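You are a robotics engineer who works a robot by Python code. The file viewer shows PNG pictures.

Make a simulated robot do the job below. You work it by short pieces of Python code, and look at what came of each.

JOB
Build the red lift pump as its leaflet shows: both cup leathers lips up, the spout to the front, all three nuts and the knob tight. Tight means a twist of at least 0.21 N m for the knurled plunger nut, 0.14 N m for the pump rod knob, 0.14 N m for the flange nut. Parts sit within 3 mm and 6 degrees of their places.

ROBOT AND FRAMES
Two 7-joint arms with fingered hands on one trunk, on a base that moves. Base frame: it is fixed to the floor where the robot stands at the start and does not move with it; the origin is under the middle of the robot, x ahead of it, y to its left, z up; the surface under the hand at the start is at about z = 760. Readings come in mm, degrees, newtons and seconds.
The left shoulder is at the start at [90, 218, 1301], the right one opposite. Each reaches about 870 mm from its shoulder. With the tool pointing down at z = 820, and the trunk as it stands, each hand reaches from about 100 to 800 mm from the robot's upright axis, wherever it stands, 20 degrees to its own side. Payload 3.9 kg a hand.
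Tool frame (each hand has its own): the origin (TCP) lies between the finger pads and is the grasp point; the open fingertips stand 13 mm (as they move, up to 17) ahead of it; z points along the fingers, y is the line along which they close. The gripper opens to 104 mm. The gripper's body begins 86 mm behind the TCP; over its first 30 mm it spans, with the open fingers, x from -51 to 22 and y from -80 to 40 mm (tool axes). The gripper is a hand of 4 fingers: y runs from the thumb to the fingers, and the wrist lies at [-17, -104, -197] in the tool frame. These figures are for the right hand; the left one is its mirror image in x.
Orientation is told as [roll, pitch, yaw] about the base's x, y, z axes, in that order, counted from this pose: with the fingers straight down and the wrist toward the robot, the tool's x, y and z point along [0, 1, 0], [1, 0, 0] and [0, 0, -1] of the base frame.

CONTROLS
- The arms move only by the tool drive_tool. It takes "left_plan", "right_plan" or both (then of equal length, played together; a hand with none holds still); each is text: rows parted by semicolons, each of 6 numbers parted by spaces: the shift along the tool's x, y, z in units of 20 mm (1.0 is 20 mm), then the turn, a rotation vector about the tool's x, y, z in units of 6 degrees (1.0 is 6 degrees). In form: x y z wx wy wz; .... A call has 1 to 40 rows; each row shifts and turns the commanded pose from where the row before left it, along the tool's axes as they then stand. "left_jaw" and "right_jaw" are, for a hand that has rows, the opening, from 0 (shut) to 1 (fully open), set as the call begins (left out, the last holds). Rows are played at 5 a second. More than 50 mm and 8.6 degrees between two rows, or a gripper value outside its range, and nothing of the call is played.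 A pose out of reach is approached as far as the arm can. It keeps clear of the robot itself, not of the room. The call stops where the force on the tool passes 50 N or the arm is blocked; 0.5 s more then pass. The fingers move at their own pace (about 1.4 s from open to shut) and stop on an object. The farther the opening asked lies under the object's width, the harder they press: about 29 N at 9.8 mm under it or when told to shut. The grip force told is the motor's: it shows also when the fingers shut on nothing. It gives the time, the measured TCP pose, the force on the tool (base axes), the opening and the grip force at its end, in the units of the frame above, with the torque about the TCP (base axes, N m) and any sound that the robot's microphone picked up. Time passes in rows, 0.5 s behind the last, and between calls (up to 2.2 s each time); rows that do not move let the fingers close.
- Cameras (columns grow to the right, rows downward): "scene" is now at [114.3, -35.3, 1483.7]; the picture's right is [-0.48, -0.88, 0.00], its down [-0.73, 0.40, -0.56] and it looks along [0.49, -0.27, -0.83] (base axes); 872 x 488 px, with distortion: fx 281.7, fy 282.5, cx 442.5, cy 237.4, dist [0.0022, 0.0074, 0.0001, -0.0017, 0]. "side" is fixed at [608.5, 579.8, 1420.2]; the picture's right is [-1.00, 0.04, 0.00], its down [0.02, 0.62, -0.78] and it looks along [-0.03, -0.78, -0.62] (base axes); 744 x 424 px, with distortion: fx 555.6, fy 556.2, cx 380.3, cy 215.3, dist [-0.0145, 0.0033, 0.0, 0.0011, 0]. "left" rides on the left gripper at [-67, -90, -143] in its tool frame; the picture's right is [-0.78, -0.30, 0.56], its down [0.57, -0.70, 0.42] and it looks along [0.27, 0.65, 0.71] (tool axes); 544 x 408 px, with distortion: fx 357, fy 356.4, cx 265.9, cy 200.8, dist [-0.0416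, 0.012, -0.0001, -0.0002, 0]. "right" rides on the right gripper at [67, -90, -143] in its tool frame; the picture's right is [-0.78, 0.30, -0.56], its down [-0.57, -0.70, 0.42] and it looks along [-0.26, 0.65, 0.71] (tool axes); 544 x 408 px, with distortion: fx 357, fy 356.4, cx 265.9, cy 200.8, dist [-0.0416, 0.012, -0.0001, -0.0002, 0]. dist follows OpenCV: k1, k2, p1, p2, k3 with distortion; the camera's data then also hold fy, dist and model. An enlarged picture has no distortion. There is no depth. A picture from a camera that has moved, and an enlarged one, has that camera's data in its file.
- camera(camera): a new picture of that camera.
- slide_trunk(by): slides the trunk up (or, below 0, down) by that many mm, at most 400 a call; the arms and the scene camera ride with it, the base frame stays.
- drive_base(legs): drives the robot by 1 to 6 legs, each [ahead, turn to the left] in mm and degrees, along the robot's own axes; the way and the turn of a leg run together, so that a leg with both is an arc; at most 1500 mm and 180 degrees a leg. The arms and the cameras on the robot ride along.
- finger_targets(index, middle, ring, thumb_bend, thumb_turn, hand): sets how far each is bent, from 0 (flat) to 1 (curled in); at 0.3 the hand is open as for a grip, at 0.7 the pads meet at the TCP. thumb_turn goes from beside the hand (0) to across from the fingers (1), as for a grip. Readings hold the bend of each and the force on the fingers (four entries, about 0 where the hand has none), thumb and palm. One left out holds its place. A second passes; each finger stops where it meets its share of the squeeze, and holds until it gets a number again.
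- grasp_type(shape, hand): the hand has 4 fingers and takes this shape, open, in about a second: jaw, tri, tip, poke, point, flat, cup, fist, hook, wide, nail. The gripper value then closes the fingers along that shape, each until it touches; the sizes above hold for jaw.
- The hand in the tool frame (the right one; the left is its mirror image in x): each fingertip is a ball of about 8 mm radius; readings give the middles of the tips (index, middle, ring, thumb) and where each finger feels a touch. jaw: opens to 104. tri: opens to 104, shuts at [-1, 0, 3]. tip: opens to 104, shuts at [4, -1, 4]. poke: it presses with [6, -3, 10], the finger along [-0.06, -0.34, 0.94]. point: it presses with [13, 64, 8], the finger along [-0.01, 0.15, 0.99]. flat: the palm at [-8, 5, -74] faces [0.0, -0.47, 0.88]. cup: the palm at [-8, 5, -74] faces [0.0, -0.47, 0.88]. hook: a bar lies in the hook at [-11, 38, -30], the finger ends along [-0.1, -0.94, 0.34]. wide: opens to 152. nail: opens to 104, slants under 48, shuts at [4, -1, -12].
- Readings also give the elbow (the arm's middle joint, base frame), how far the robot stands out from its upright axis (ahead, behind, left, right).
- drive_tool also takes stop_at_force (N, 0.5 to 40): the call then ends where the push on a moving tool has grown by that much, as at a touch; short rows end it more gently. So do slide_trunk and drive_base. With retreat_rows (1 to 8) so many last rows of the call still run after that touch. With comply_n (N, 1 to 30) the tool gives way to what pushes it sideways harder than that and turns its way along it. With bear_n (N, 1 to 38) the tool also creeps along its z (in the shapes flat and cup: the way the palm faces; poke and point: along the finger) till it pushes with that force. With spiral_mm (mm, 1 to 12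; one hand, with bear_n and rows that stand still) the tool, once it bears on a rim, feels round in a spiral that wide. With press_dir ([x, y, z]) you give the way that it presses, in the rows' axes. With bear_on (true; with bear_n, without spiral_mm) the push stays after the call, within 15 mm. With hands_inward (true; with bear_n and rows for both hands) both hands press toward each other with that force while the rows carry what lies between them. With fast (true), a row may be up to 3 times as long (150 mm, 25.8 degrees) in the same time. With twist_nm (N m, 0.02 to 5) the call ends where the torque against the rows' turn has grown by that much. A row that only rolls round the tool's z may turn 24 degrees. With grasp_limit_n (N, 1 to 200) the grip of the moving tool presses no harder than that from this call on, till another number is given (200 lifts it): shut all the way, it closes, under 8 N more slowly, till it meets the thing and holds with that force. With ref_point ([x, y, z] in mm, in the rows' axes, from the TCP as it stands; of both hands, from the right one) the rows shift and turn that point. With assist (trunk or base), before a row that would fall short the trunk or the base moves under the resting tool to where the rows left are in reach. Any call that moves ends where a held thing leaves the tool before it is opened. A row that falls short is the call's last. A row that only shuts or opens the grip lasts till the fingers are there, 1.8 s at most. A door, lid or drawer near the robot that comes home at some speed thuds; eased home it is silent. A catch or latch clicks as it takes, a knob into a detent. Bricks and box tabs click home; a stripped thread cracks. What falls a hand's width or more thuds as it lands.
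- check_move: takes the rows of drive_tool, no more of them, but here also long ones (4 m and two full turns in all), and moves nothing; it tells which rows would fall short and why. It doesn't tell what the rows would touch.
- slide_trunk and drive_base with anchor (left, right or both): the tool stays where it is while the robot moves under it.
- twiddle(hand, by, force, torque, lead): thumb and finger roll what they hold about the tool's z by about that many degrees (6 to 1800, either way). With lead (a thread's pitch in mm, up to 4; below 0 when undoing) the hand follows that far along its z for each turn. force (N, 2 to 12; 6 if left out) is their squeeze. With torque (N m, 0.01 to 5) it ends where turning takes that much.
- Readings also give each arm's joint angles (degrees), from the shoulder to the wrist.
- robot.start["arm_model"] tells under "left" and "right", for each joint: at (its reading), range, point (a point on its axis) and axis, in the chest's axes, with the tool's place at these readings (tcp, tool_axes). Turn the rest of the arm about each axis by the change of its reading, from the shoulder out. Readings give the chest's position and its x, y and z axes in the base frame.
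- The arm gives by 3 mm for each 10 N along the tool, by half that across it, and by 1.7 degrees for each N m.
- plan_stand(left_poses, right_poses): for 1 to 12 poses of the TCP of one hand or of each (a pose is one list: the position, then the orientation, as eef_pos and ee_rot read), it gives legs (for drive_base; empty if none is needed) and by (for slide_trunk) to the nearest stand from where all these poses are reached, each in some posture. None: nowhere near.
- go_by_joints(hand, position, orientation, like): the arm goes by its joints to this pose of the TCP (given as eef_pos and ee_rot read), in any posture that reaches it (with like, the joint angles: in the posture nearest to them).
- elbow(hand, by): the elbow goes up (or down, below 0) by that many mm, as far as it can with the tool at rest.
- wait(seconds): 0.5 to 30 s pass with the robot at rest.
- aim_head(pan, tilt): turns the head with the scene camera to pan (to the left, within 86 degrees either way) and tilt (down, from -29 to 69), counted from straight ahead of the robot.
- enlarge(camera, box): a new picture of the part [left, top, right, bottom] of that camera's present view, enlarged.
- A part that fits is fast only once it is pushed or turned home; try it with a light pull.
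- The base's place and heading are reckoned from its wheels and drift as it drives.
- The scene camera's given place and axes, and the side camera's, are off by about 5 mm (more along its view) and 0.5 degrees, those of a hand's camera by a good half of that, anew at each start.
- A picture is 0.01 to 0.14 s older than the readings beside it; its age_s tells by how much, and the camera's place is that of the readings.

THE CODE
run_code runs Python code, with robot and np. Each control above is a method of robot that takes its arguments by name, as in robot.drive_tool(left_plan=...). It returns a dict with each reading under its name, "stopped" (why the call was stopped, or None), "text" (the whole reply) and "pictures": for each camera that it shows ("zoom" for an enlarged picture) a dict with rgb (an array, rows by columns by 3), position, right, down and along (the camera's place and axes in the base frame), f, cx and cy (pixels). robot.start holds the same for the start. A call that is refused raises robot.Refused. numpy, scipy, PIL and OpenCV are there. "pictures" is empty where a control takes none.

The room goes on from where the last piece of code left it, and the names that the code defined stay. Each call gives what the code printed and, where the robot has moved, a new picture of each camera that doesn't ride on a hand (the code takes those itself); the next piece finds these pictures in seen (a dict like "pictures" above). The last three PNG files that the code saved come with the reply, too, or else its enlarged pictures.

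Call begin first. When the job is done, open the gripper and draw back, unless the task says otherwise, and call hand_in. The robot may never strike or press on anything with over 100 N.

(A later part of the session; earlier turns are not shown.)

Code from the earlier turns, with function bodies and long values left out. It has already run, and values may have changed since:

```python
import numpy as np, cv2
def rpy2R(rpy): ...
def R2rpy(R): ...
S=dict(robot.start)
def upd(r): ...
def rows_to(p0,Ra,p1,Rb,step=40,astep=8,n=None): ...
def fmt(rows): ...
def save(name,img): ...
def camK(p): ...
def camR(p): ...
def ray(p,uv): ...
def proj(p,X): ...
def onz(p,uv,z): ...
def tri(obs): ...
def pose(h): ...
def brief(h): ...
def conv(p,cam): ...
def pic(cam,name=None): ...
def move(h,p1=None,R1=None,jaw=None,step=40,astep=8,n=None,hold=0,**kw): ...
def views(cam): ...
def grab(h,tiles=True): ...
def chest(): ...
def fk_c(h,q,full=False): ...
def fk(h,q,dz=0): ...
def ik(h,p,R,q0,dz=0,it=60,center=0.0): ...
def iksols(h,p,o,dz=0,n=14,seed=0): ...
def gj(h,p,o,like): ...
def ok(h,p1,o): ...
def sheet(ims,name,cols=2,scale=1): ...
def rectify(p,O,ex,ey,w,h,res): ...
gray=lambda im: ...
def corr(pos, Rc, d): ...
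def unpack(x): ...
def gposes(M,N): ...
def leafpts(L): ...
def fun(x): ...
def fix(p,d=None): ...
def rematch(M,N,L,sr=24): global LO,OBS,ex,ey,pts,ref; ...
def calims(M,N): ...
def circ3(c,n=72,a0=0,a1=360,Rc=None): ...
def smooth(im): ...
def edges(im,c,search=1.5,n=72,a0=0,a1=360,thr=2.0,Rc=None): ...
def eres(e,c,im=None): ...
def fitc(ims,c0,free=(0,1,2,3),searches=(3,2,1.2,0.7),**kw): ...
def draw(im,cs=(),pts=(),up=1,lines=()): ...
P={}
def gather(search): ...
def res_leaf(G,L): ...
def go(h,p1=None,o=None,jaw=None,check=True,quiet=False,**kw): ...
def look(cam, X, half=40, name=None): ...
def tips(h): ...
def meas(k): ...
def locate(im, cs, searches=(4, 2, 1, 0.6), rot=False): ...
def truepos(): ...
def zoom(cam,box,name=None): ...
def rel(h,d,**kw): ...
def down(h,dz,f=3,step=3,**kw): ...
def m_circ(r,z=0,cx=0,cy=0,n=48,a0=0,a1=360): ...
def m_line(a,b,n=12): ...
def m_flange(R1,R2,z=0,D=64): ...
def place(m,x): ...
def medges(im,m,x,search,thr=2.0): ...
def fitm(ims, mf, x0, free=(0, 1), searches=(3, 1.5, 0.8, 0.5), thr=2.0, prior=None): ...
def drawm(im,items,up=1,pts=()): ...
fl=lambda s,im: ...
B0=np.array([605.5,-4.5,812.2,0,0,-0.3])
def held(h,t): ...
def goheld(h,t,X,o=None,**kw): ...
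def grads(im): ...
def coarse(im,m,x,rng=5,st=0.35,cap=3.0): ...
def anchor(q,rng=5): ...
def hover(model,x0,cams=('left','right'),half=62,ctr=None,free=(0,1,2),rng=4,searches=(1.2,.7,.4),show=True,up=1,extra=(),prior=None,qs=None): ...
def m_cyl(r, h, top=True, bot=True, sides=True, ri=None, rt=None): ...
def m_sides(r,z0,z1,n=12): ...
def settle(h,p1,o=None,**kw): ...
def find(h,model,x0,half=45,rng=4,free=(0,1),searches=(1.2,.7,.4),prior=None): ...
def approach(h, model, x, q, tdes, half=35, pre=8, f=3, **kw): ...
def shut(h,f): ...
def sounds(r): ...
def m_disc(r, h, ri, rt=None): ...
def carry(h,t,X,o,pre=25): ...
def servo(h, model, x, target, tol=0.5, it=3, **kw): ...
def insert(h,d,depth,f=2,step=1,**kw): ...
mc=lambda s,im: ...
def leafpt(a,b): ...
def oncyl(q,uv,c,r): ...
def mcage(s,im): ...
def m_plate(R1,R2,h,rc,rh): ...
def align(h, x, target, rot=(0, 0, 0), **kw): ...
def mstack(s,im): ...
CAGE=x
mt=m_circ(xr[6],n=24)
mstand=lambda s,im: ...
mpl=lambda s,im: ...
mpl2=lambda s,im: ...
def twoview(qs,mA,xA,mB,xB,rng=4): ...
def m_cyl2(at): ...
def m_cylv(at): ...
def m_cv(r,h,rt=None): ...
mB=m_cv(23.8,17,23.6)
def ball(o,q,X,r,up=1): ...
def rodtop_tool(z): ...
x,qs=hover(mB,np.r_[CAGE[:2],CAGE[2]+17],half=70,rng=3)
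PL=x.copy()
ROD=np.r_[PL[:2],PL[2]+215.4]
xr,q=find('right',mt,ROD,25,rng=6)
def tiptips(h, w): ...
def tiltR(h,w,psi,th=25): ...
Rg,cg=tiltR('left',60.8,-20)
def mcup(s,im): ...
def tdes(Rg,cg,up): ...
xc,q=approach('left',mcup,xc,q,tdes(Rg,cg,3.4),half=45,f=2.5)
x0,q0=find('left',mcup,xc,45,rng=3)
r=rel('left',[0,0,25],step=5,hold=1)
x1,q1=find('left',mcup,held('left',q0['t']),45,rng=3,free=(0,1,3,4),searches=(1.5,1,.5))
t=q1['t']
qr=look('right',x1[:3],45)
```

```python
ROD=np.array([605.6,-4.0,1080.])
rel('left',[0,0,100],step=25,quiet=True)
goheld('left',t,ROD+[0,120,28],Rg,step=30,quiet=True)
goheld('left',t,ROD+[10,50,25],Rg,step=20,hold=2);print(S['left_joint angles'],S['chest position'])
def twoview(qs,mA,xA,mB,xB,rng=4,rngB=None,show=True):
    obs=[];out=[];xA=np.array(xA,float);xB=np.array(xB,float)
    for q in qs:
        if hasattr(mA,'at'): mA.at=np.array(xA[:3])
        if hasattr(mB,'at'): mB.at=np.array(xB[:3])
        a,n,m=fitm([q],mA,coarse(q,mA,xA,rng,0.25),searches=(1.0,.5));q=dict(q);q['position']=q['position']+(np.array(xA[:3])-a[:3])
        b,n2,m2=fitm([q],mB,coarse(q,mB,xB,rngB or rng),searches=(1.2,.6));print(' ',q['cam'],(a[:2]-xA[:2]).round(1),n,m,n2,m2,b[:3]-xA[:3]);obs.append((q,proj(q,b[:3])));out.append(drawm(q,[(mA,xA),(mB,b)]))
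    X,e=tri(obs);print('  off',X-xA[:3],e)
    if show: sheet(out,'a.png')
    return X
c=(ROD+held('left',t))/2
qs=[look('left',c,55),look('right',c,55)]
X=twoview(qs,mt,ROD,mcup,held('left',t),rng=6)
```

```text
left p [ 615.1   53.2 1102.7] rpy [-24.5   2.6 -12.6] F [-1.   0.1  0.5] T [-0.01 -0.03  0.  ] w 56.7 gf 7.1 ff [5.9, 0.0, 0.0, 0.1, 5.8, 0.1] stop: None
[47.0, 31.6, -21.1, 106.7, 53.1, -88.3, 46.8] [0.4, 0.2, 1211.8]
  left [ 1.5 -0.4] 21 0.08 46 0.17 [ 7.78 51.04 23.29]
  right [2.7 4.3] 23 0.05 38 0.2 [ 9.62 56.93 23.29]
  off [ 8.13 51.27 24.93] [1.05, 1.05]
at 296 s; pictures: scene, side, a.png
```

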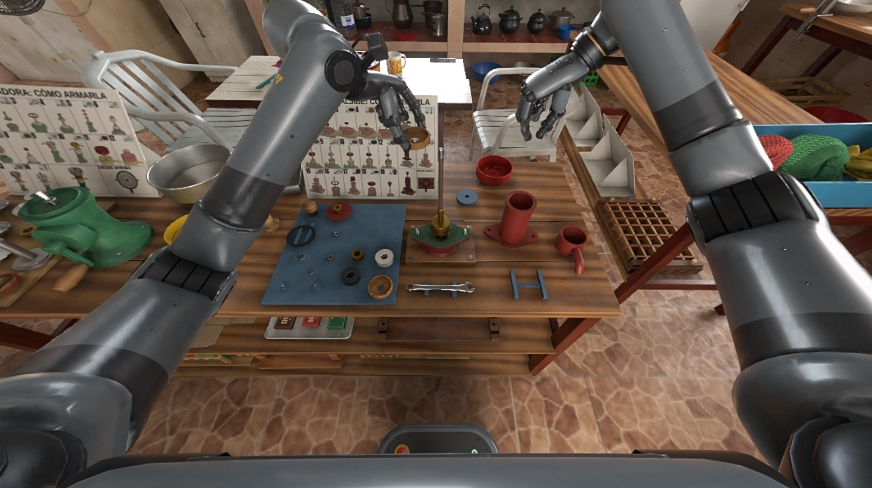

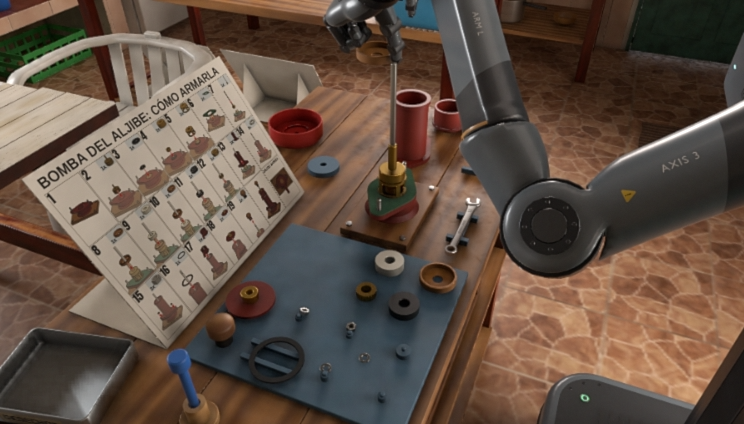

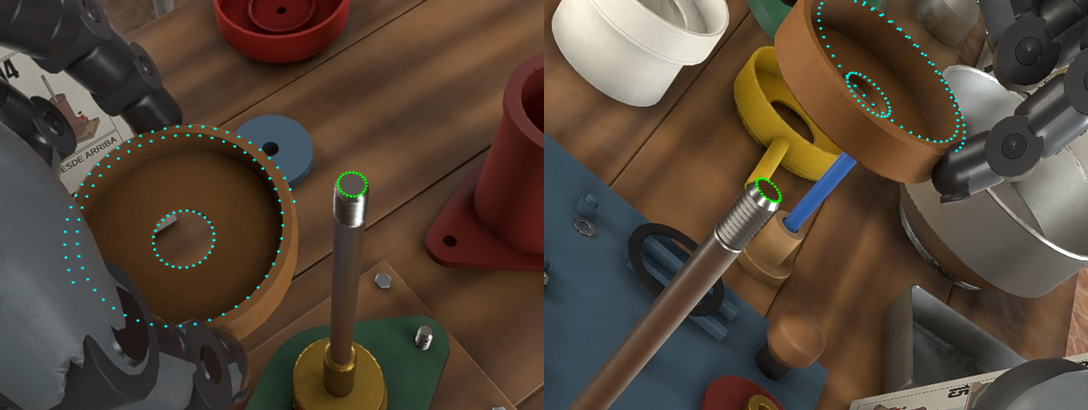

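```python
rel('left',[-8.3,-51.3,-4],step=10,hold=2)
X=held('left',t);q=look('left',X,45);x,n,m=fitm([q],mcup,coarse(q,mcup,X,4));print(x,n,m)
dz=insert('left',[0,0],30,f=2,step=2)
X=held('left',t);qc=look('scene',X+[0,20,70],130);ql=look('left',X,45)
sheet([draw(qc,lines=[(X,X+[0,0,230])])[:,160:712],draw(ql),draw(q,[np.r_[ROD,4]])],'a.png',cols=3,scale=0.85)
```

```text
left p [ 606.2    0.5 1100.2] rpy [-24.5   2.6 -12.6] F [-0.2 -0.5 -0.4] T [ 0.    0.02 -0.02] w 56.7 gf 7.5 ff [6.0, 0.1, 0.0, 0.0, 5.9, 0.1] stop: None
[ 605.07   -6.1  1100.79    0.      0.      0.  ] 41 0.2
left p [ 606.4    1.9 1068.7] rpy [-24.5   2.6 -12.6] F [ 0.2 -0.8  0.5] T [0.   0.02 0.01] w 56.3 gf 6.9 ff [5.6, 0.0, 0.1, 0.0, 5.5, 0.0] stop: None
went 31.5
at 302 s; pictures: scene, side, a.png
```

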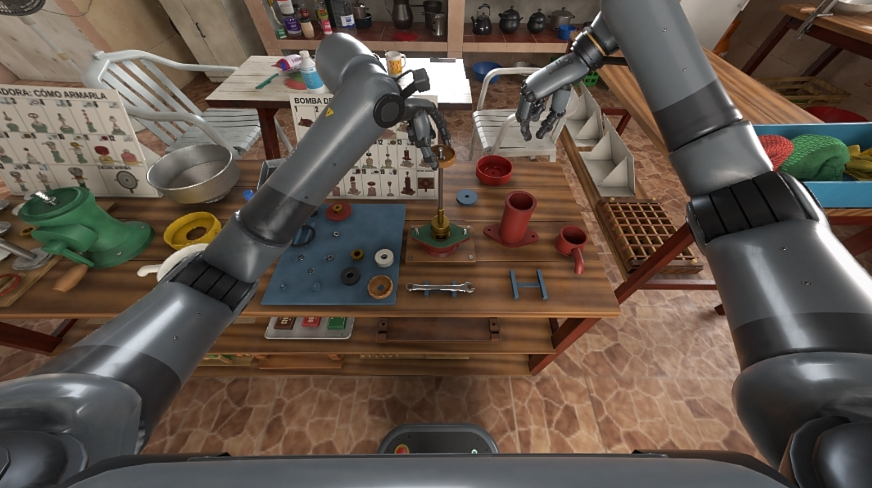

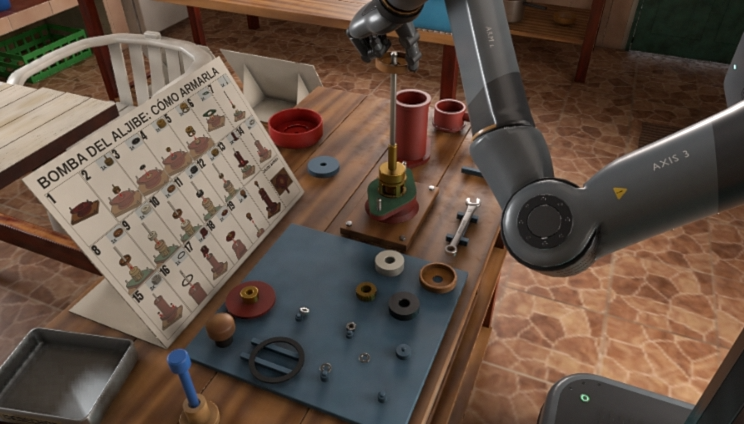

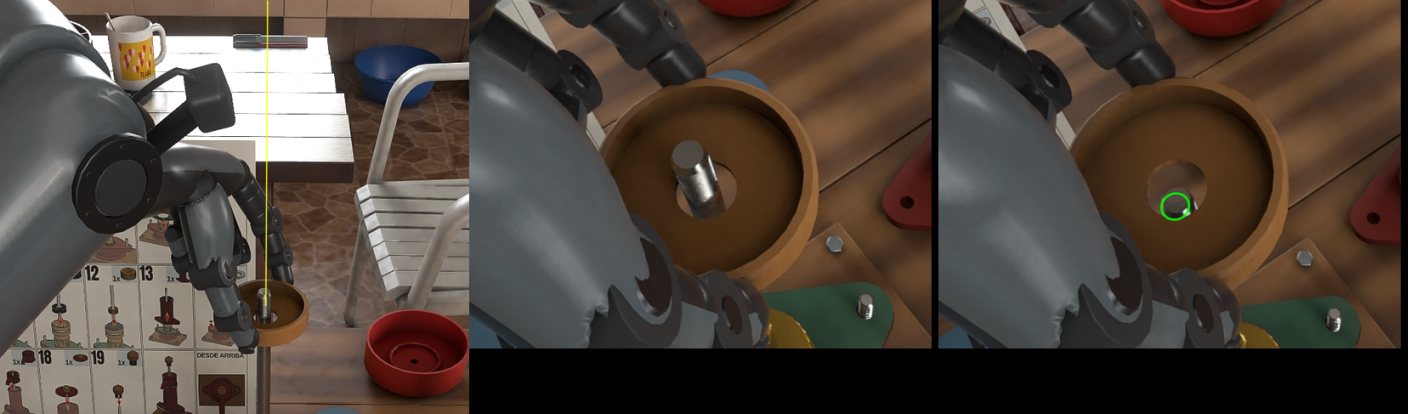

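```python
dz=insert('left',[0,0],55,f=2,step=4)
X=held('left',t);q=fix(pic('left'))
sheet([draw(q,lines=[(X+[0,0,60],X+[0,0,150])]),look('right',ROD,70)['rgb']],'a.png')
```

```text
left p [ 607.3    0.  1014.9] rpy [-24.5   2.6 -12.6] F [-0.3 -0.6 -0.8] T [-0.01  0.01  0.  ] w 55.8 gf 7.5 ff [6.1, 0.0, 0.0, 0.0, 6.2, 0.0] stop: None
went 53.8
at 305 s; pictures: scene, side, a.png
```

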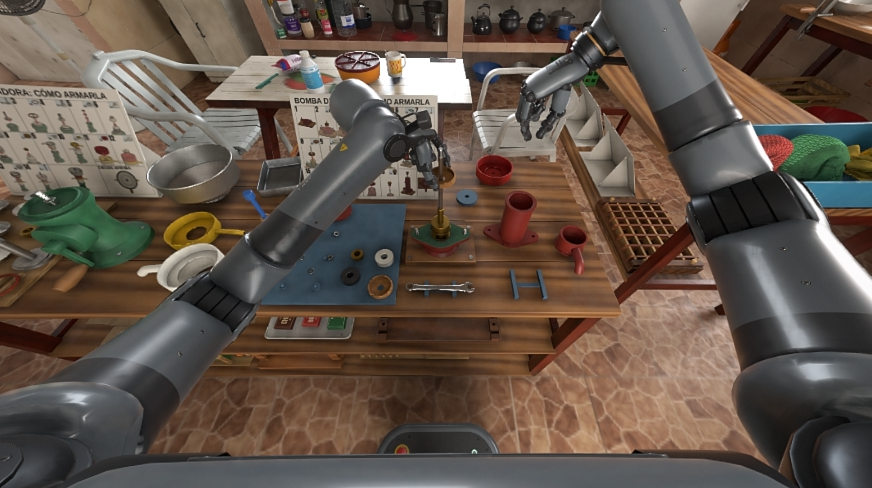

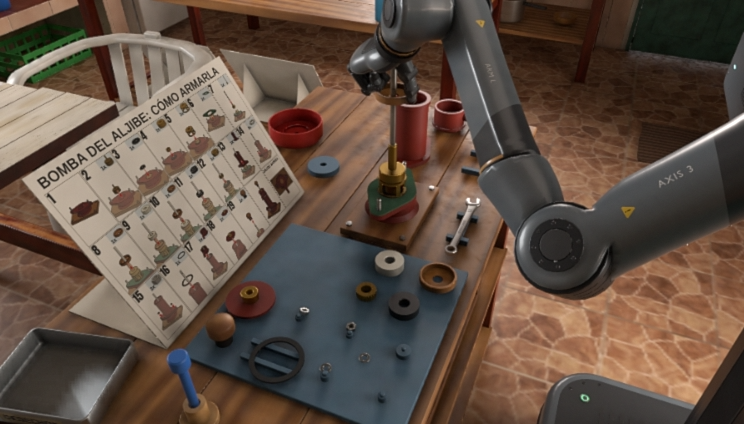

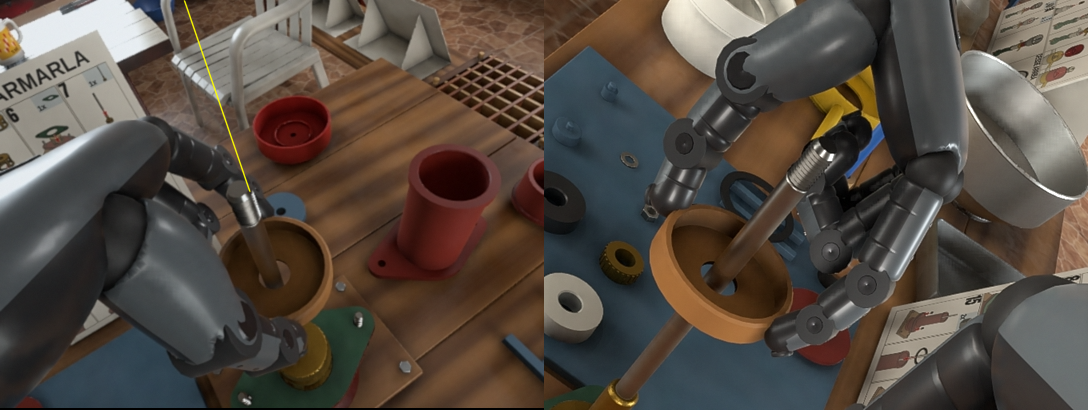

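```python
HUBTOP=PL[2]+48.4
dz=insert('left',[0,1],held('left',t)[2]-(HUBTOP+12.5+6),f=2,step=4)
def mcup(s,im):
    v=im['position']-mcup.at;a=np.degrees(np.arctan2(v[1],v[0]))
    return np.vstack([m_circ(26.7),m_circ(30.3,-0.9,n=30,a0=a+80,a1=a+280),m_circ(8.27,-9.7,n=20),m_circ(30.2,-12.2,n=24,a0=a-70,a1=a+70)])
mcup.at=held('left',t)
x,qs=hover(mcup,held('left',t),half=95,rng=4,free=(0,1,2,3,4))
def rodxy(qs,z0,z1,r=4.95,xy=None):
    ms=m_sides(r,z0,z1,16);xy=PL[:2] if xy is None else xy;ms.at=np.r_[xy,0]
    x,n,m=fitm(qs,ms,np.r_[xy,0,0,0,0],free=(0,1),searches=(2,1,.5));print('  rod',x[:2]-B0[:2],n,m);return x[:2]
rodxy(qs,x[2]+5,x[2]+35)
```

```text
left p [608.9   2.  928.4] rpy [-24.5   2.6 -12.6] F [-0.1 -0.3  0.1] T [-0.02  0.02  0.  ] w 55.8 gf 6.9 ff [6.2, 0.0, 0.1, 0.0, 6.1, 0.0] stop: None
went 86.5
  left anch (array([-1.3,  0.1,  0.5]), 58, 0.22) off [  1.29  -0.97 116.79] 36 0.18
  right anch (array([-2.7, -0.1, -1.7]), 59, 0.2) off [  0.15   1.01 116.79] 67 0.14
  ray miss [0.14, 0.14]  joint off [  0.38  -0.7  118.91] [-0.1 -1.3  0. ] 104 0.15
  rod [-0.25  0.57] 40 0.17
at 310 s; pictures: scene, side, a.png
```

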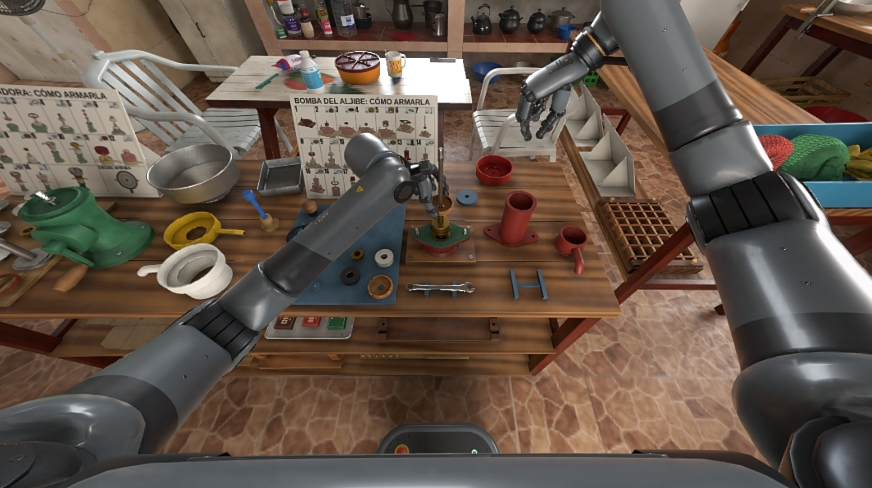

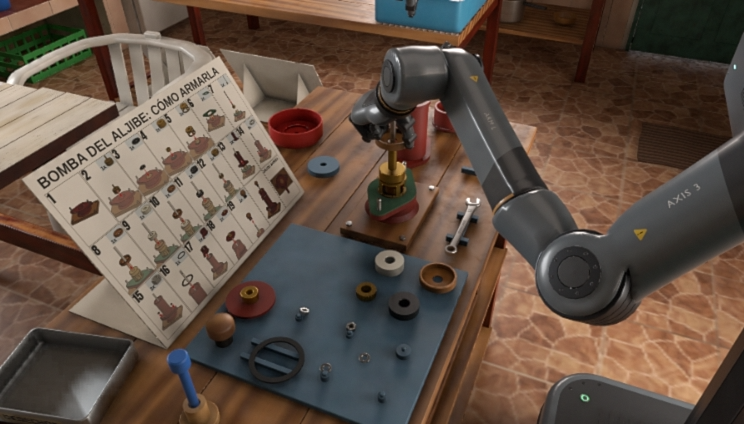

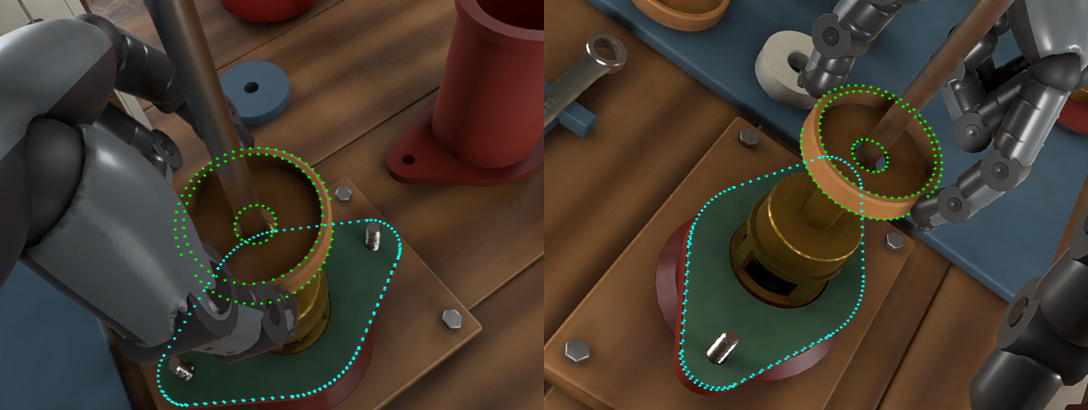

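```python
def onrod(model,x0,zr=(6,36),r=4.95,half=48,rng=3,cams=('left','right'),show=True,xy=None):
    x0=np.r_[x0,np.zeros(max(0,6-len(x0)))];A=[];b=[];out=[];info=[];xy=PL[:2] if xy is None else xy
    if hasattr(model,'at'): model.at=x0[:3]
    for c in cams:
        q=look(c,x0[:3]+[0,0,8],half)
        x,n,m=fitm([q],model,coarse(q,model,x0,rng+1),searches=(1.2,.7,.4))
        v=x[:2]-q['position'][:2];v/=np.linalg.norm(v);nv=np.array([-v[1],v[0]])
        ms=m_sides(r,x0[2]+zr[0],x0[2]+zr[1],20);ms.at=np.r_[xy,0]
        xr=coarse(q,ms,np.r_[x[:2],0],3,0.2);s=(xr[:2]-x[:2])@nv;xr[:2]=x[:2]+s*nv
        xr,n2,m2=fitm([q],ms,xr,searches=(.8,.4),prior=np.array([.1,.1]))
        A.append(nv);b.append((xr[:2]-x[:2])@nv);info.append((n,m,n2,m2));out.append(drawm(q,[(model,x),(ms,xr)]))
    d=np.linalg.lstsq(np.array(A),np.array(b),rcond=None)[0];print('  to axis',d,info)
    if show: sheet(out,'a.png')
    return d
def centre(h,model,t,it=2,tol=0.5,**kw):
    c=np.zeros(2);offs=[]
    for k in range(it+1):
        d=onrod(model,held(h,t),**kw);offs.append(d+c);d=np.mean(offs[-2:],0)-c
        if k==it or (np.linalg.norm(d)<tol and k>0): return d
        rel(h,[d[0],d[1],0],quiet=True,hold=1);c+=d
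d=centre('left',mcup,t)
dz=insert('left',d,22,f=1.8,step=1)
d=onrod(mcup,held('left',t),zr=(25,50))
```

```text
to axis [-0.02  1.16] [(41, 0.19, 39, 0.03), (64, 0.09, 41, 0.03)]
  to axis [-0.38 -0.14] [(52, 0.13, 40, 0.02), (63, 0.09, 37, 0.03)]
left p [607.5   1.1 907. ] rpy [-24.5   2.6 -12.6] F [ 0.6  0.2 -0.4] T [0.01 0.02 0.  ] w 57.1 gf 7.0 ff [5.8, 0.0, 0.1, 0.0, 5.8, 0.0] stop: None
went 23.3
  to axis [0.41 0.39] [(50, 0.12, 37, 0.03), (56, 0.15, 35, 0.03)]
at 315 s; pictures: scene, side, a.png
```

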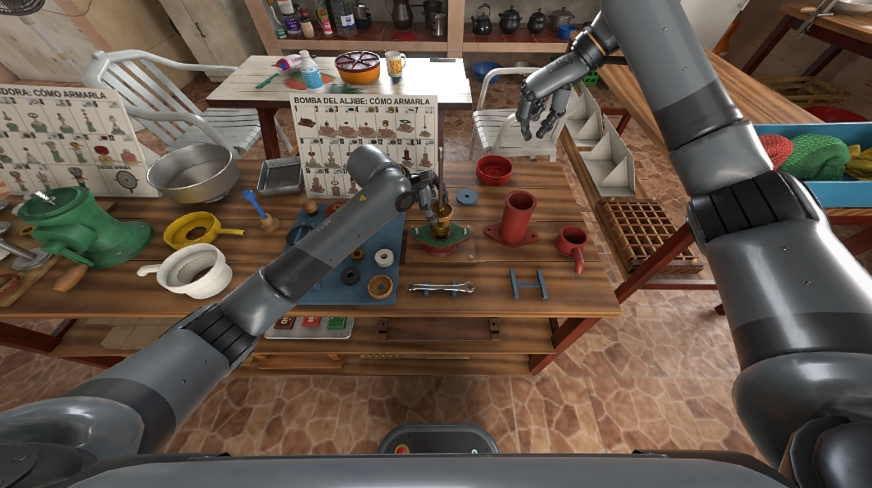

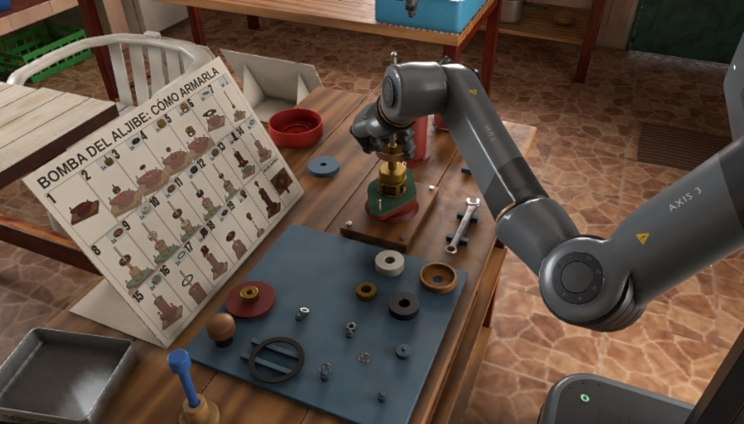

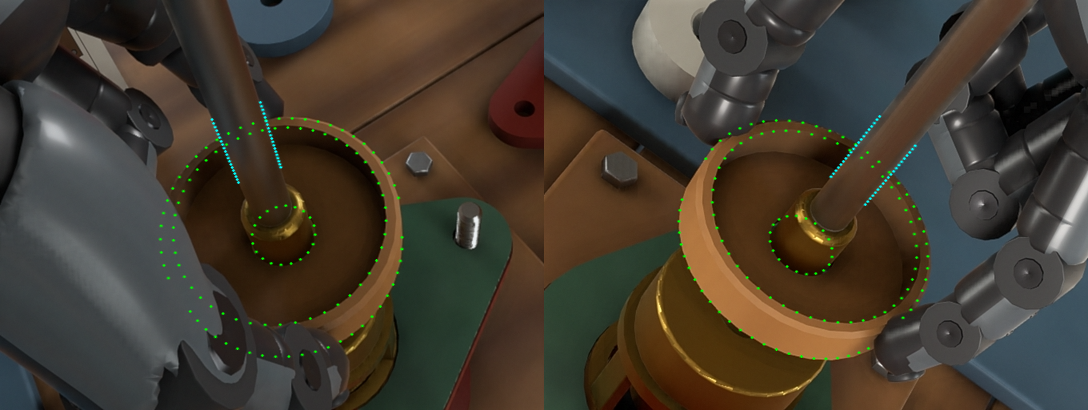

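```python
dz=insert('left',[0.2,0.2],36,f=2,step=1.5);print(held('left',t)-PL[:3])
r=go('left',jaw=0.72,check=False,hold=2);sounds(r)
def leave(h,up=22,out=70):
    rel(h,[0,0,up],step=5,quiet=True)
    p,R=pose(h);v=R[:,0]*(1 if h=='left' else -1);v[2]=0;v/=np.linalg.norm(v)
    rel(h,v*out,step=12,quiet=True,hold=1)
leave('left')
mcup.at=PL[:3];x,qs=hover(mcup,PL[:3]+[0,0,12.5],half=80,rng=3,free=(0,1,2,3,4))
Rg,cg=tiltR('left',48,-20)
goheld('left',cg,[551,145,900],Rg,jaw=0.6,quiet=True);goheld('left',cg,[551,145,820],Rg,hold=1,step=15)
mwh=m_disc(24,16,9.0)
xc,q=find('left',mwh,P['white'][:3],40);save('b.png',drawm(q,[(mwh,xc)]))
```

```text
left p [608.4   1.2 874.8] rpy [-24.5   2.6 -12.6] F [-0.6  0.3  1.2] T [0.02 0.03 0.02] w 56.1 gf 6.8 ff [6.0, 0.1, 0.0, 0.1, 6.2, 0.0] stop: stopped in row 25 (left hand): the force on the tool changed by as much as was asked; the commanded pose now lies on the row's line, as far along as the tool got
went 32.2
[ 2.26 -1.92 12.01]
left p [608.6   1.  874.6] rpy [-24.5   2.6 -12.6] F [ 0.4  0.5 -0.3] T [ 0.02  0.01 -0.04] w 75.5 gf 0.1 ff [0.0, 0.0, 0.0, 0.0, 0.0, 0.0] stop: None
  left anch (array([-1.3,  0.6,  1.8]), 61, 0.13) off [-0.2  -0.55 63.68] 50 0.22
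  right anch (array([-2.8, -0.2, -2. ]), 78, 0.13) off [-0.33 -0.3  63.68] 78 0.14
  ray miss [0.03, 0.03]  joint off [-0.29 -0.5  64.02] [0.07 0.02 0.  ] 131 0.15
left p [553.5 152.2 823.1] rpy [-24.6   2.9 -11.4] F [ 0.1  0.  -1.5] T [0.02 0.01 0.02] w 63.9 gf 0.0 ff [0.0, 0.0, 0.0, 0.0, 0.0, 0.0] stop: None
  found [552.19 144.53 786.33   0.     0.     0.  ] 62 0.07 in tool [ 8.26  2.94 36.57]
at 328 s; pictures: scene, side, a.png, b.png
```

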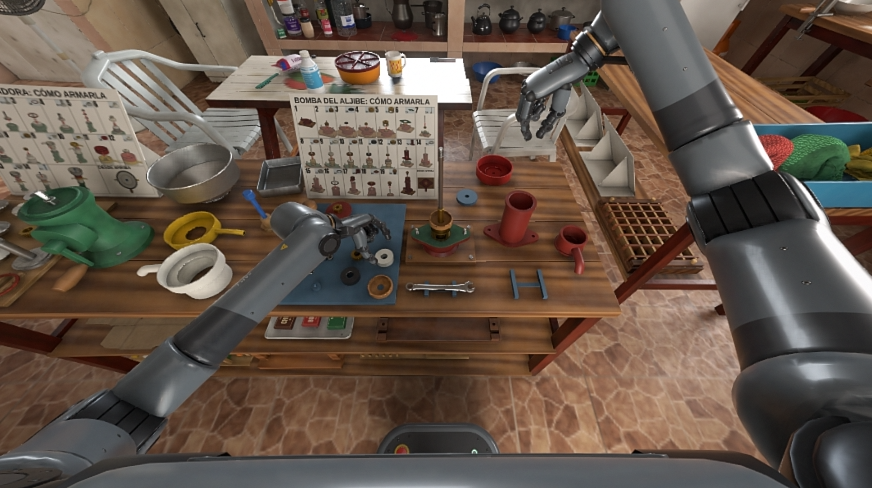

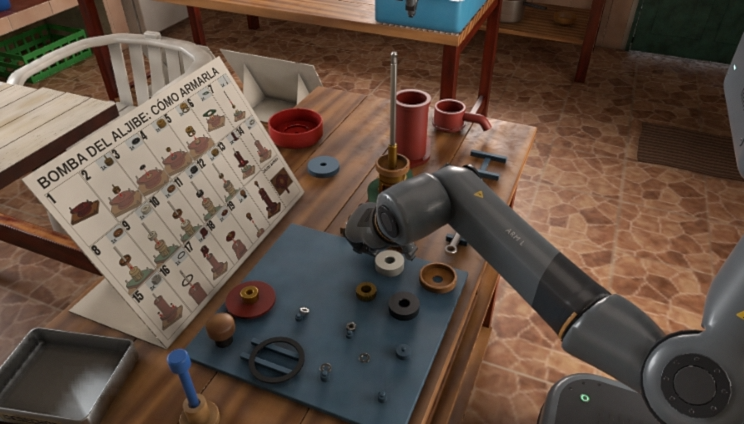

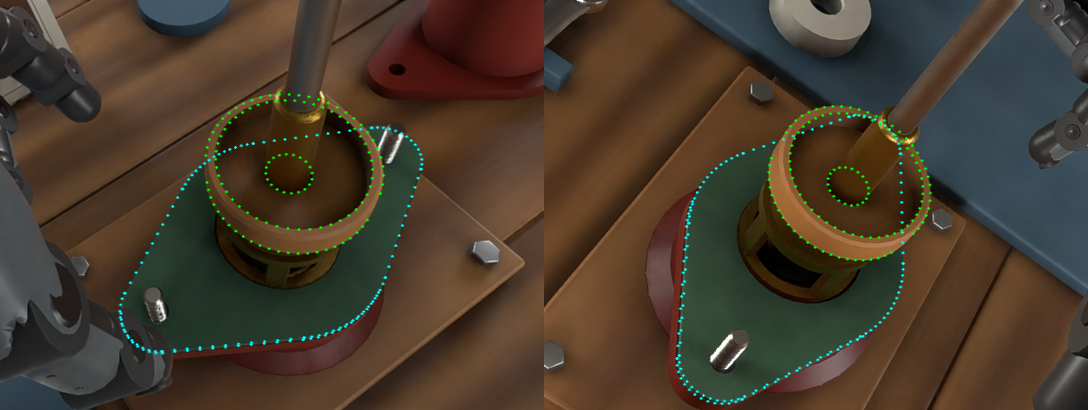

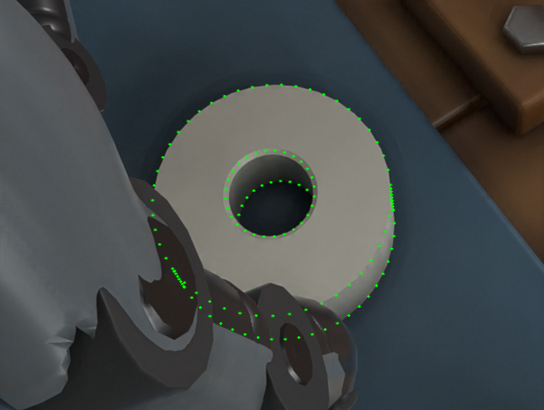

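```python
def pick_tilt(model,xc,q,Rg,cg,up,f=7,half=42):
    xc,q=approach('left',model,xc,q,tdes(Rg,cg,up),half=half,f=2.5)
    shut('left',f)
    x0,q0=find('left',model,xc,half,rng=3)
    r=rel('left',[0,0,25],step=5,hold=1);sounds(r)
    x1,q1=find('left',model,held('left',q0['t']),half,rng=3,free=(0,1,3,4),searches=(1.5,1,.5));print('  pinch - part',tips('left')[[0,3]].mean(0)-x1[:3])
    save('b.png',drawm(q1,[(model,x1)]));return q1['t'],x1
def to_rod(model,t,Rg,hp):
    p=pose('left')[0];go('left',[p[0],max(p[1],150),930],Rg,step=25,quiet=True)
    goheld('left',t,ROD+[0,120,hp+16],Rg,step=30,quiet=True)
    goheld('left',t,ROD+[10,50,hp+12],Rg,step=20,hold=2)
    c=(ROD+held('left',t))/2
    return twoview([look('left',c,55),look('right',c,55)],mt,ROD,model,held('left',t),rng=6)-ROD
t,x1=pick_tilt(mwh,xc,q,Rg,cg,4.0)
off=to_rod(mwh,t,Rg,16)
```

```text
found [552.28 144.54 786.33   0.     0.     0.  ] 70 0.06 in tool [-3.   -1.67  7.58]
left p [554.  151.5 783.3] rpy [-24.6   2.9 -11.5] F [ 0.2 -0.2  0. ] T [ 0.04  0.01 -0.02] w 63.9 gf 0.1 ff [0.0, 0.0, 0.0, 0.1, 0.1, 0.0] stop: None
left p [553.6 151.1 783.4] rpy [-24.6   2.9 -11.5] F [ 0.2 -0.   0.1] T [0.05 0.01 0.01] w 40.0 gf 7.0 ff [6.7, 0.1, 0.0, 0.0, 6.9, 0.0] stop: None
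[[-8.8, 25.6, 4.3], [10.6, -3.2, -52.0], [29.1, -6.8, -60.9], [1.4, -31.6, 3.4]]
  found [549.13 147.63 786.33   0.     0.     0.  ] 55 0.1 in tool [-5.64 -3.63 -1.04]
left p [551.9 149.7 808.6] rpy [-24.5   2.8 -11.6] F [0.2 0.4 0. ] T [-0.01  0.03 -0.01] w 40.0 gf 7.5 ff [6.9, 0.0, 0.1, 0.1, 6.9, 0.0] stop: None
  found [547.45 145.5  812.06  -0.18   0.17   0.  ] 60 0.11 in tool [-5.83 -3.79 -1.36]
  pinch - part [ 0.43 -0.01 -5.28]
left p [ 619.5   48.6 1104. ] rpy [-24.5   2.9 -11.4] F [-0.5  0.1 -0.2] T [ 0.04 -0.01  0.03] w 40.4 gf 7.2 ff [6.8, 0.1, 0.1, 0.0, 6.7, 0.1] stop: None
  left [ 0.7 -0.7] 23 0.07 42 0.22 [ 6.13 50.25 27.85]
  right [2.8 4.2] 22 0.04 41 0.22 [ 7.46 41.31 27.85]
  off [ 8.07 49.95 24.45] [0.25, 0.25]
at 339 s; pictures: scene, side, b.png, a.png
```

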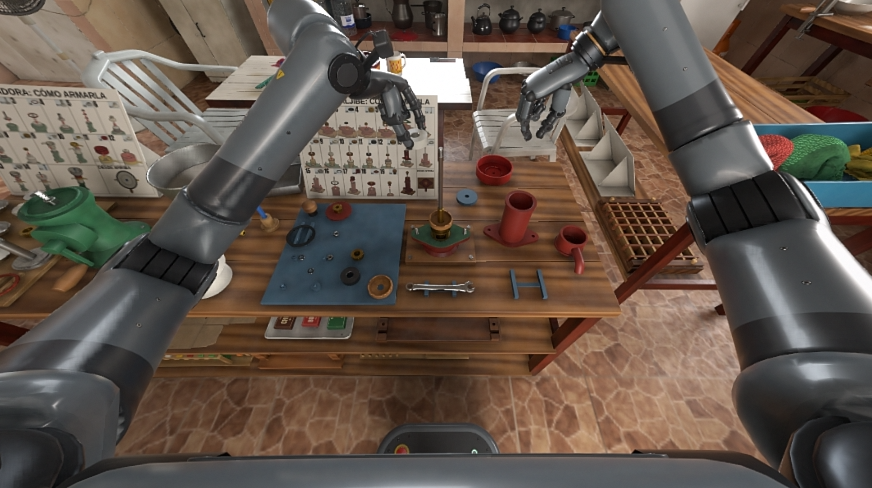

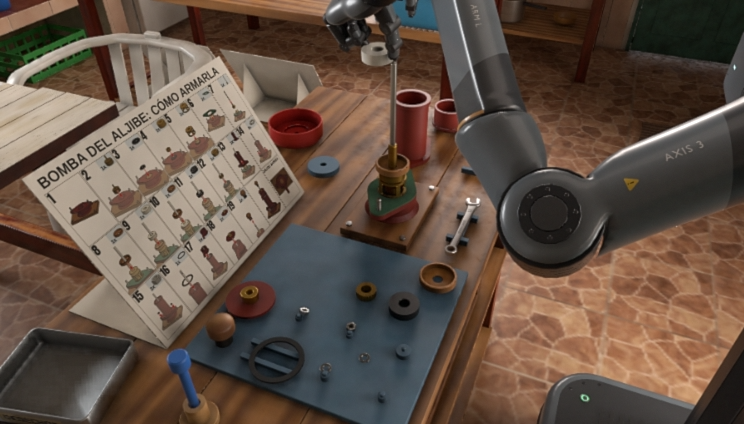

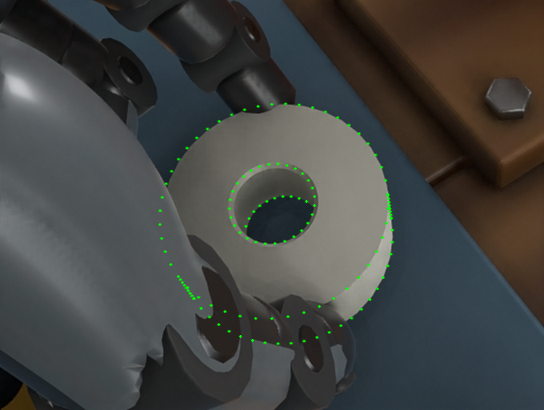

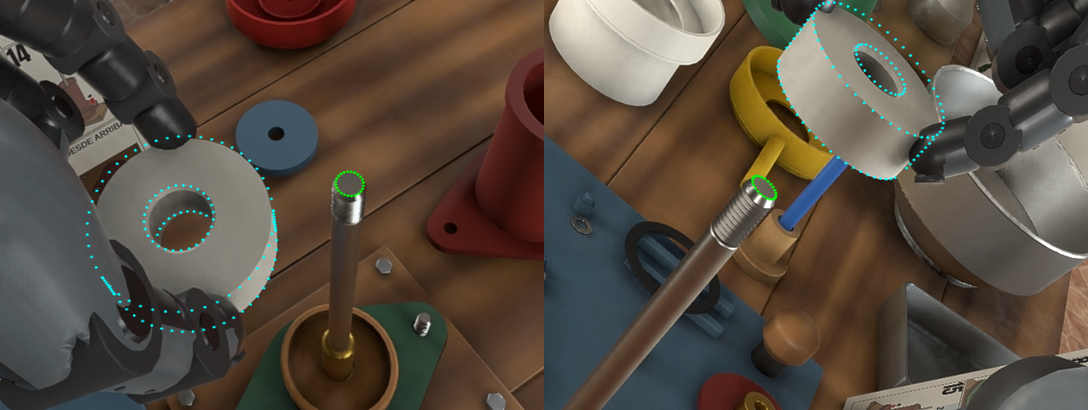

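```python
def pose5(model,x0,cams=('left','right'),half=45,rng=5,searches=(2.5,1.5,1,.5),show=True):
    # each camera may be shifted on its own, the tilt is shared
    x0=np.r_[x0,np.zeros(max(0,6-len(x0)))];qs=[]
    if hasattr(model,'at'): model.at=x0[:3]
    for c in cams:
        q=look(c,x0[:3]-[0,0,6],half);x=coarse(q,model,x0,rng)
        x,n,m=fitm([q],model,x,free=(0,1,3,4),searches=searches);print(' ',c,x,n,m);q['x']=x;qs.append(q)
    if show: sheet([drawm(q,[(model,q['x'])]) for q in qs],'a.png')
    return qs
mwh=m_disc(24,16,9.2)
qs=pose5(mwh,held('left',t),rng=7)
```

```text
left [ 612.3    45.98 1107.85   -1.17    3.38    0.  ] 45 0.15
  right [ 615.89   39.52 1107.85   -2.81    0.75    0.  ] 72 0.14
at 339 s; pictures: a.png
```

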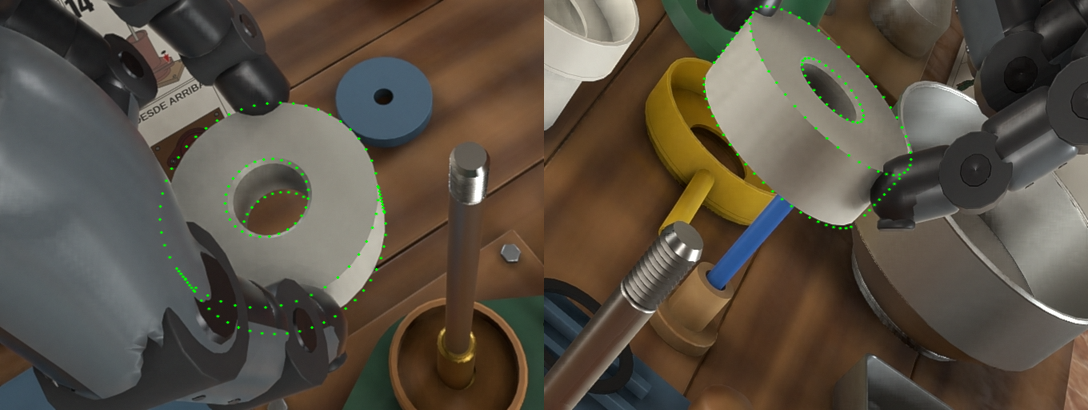

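```python
q=qs[0];x=q['x'].copy();x[2]-=3;x[3:5]=0
x,n,m=fitm([q],mwh,coarse(q,mwh,x,4),free=(0,1,2,3,4),searches=(1.5,1,.5));print(x,n,m,q['R'].T@(x[:3]-q['tcp']),t,S['left_fingertips'])
q2=qs[1];y=q2['x'].copy();y[2]=x[2];y,n,m=fitm([q2],mwh,coarse(q2,mwh,y,8),free=(0,1,3,4),searches=(1.5,1,.5));print(y,n,m)
sheet([drawm(q,[(mwh,x)]),drawm(q2,[(mwh,y)])],'a.png')
```

```text
[ 614.49   44.75 1102.98   -1.4     1.74    0.  ] 69 0.07 [-4.17 -2.52  2.78] [-5.83 -3.79 -1.36] [[-8.8, 25.6, 4.3], [10.4, -2.1, -57.2], [29.9, -3.8, -64.7], [0.2, -32.0, 2.9]]
[ 616.22   49.91 1102.98   -4.01    1.78    0.  ] 60 0.14
at 339 s; pictures: a.png
```

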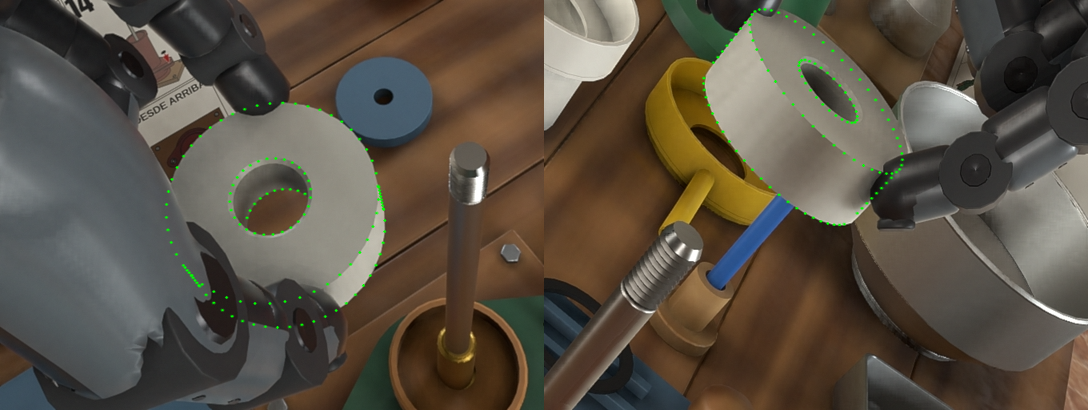

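```python
t=q['R'].T@(x[:3]-q['tcp'])
def path(h,ds,**kw):
    R=pose(h)[1];rows=[np.r_[R.T@np.array(d,float)/20,0,0,0] for d in ds]
    r=upd(robot.drive_tool(**{h+'_plan':fmt(rows)},**kw));brief(h);sounds(r);return r
L=np.array([-8.3,-49.8,0])
path('left',[L*.3,L*.35,L*.25,L*.1,[0,0,0],[0,0,-3],[0,0,-6],[0,0,-9]]+[[0,0,-15]]*9+[[0,0,-8],[0,0,-4]])
X=held('left',t);q=look('left',X,45);mwh.at=X
x,n,m=fitm([q],mwh,coarse(q,mwh,X,4),free=(0,1,2,3,4),searches=(1.5,1,.5));print(x,n,m,q['R'].T@(x[:3]-q['tcp']),t,S['left_fingertips'])
sheet([drawm(q,[(mwh,x)]),look('right',X,50)['rgb']],'a.png')
```

```text
left p [610.4  -2.3 939.3] rpy [-24.4   3.1 -11.5] F [-0.3  0.2 -0.9] T [0.04 0.01 0.01] w 40.4 gf 7.0 ff [6.8, 0.0, 0.1, 0.1, 6.8, 0.1] stop: None
[607.49  -6.57 936.68  -1.25   1.6    0.  ] 63 0.08 [-4.49 -2.53  3.04] [-4.17 -2.52  2.78] [[-8.8, 25.6, 4.3], [10.4, -2.1, -57.2], [29.9, -3.8, -64.7], [0.2, -32.0, 2.9]]
at 343 s; pictures: scene, side, a.png
```

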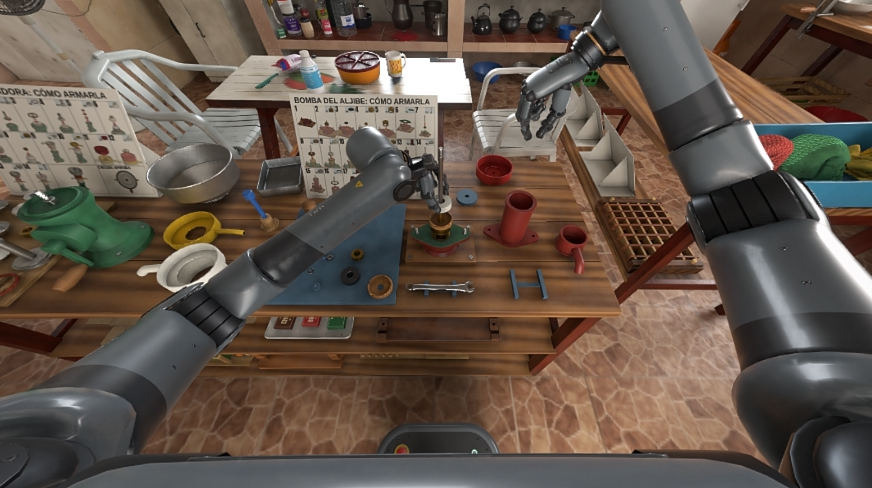

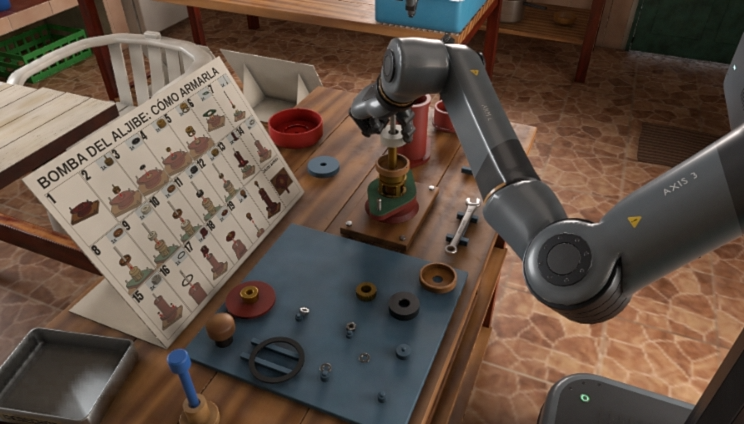

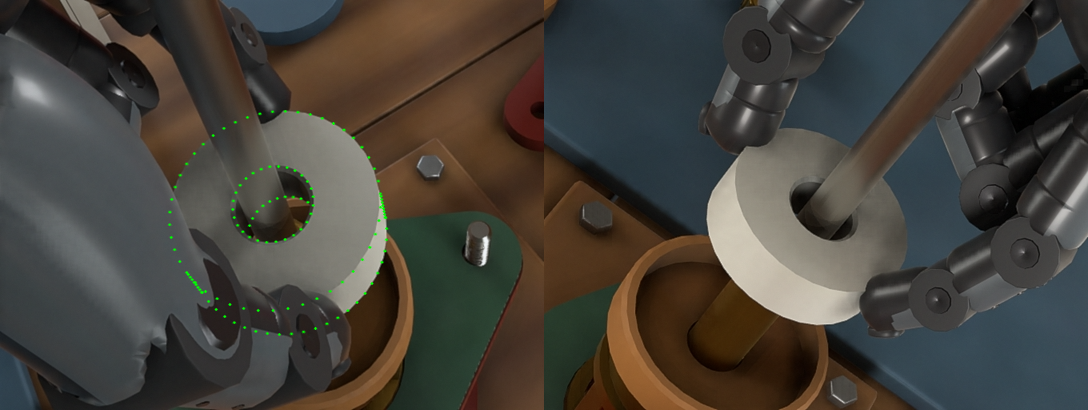

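```python
t=q['R'].T@(x[:3]-q['tcp'])
d=centre('left',mwh,t,zr=(12,40))
dz=insert('left',d,58,f=1.8,step=1.5);print(held('left',t)-PL[:3])
X=held('left',t);sheet([look('left',X,45)['rgb'],look('right',X,50)['rgb']],'a.png')
```

```text
to axis [1.23 1.48] [(34, 0.22, 26, 0.08), (48, 0.18, 34, 0.05)]
  to axis [-0.    0.53] [(45, 0.16, 23, 0.14), (50, 0.15, 34, 0.05)]
left p [610.2  -2.8 885. ] rpy [-24.4   3.  -11.4] F [-0.   0.1  0.9] T [-0.02  0.05  0.  ] w 40.0 gf 6.7 ff [7.0, 0.1, 0.1, 0.1, 8.3, 0.0] stop: stopped in row 39 (left hand): the force on the tool changed by as much as was asked; the commanded pose now lies on the row's line, as far along as the tool got
went 52.9
[ 1.21 -3.79 20.84]
at 352 s; pictures: scene, side, a.png
```

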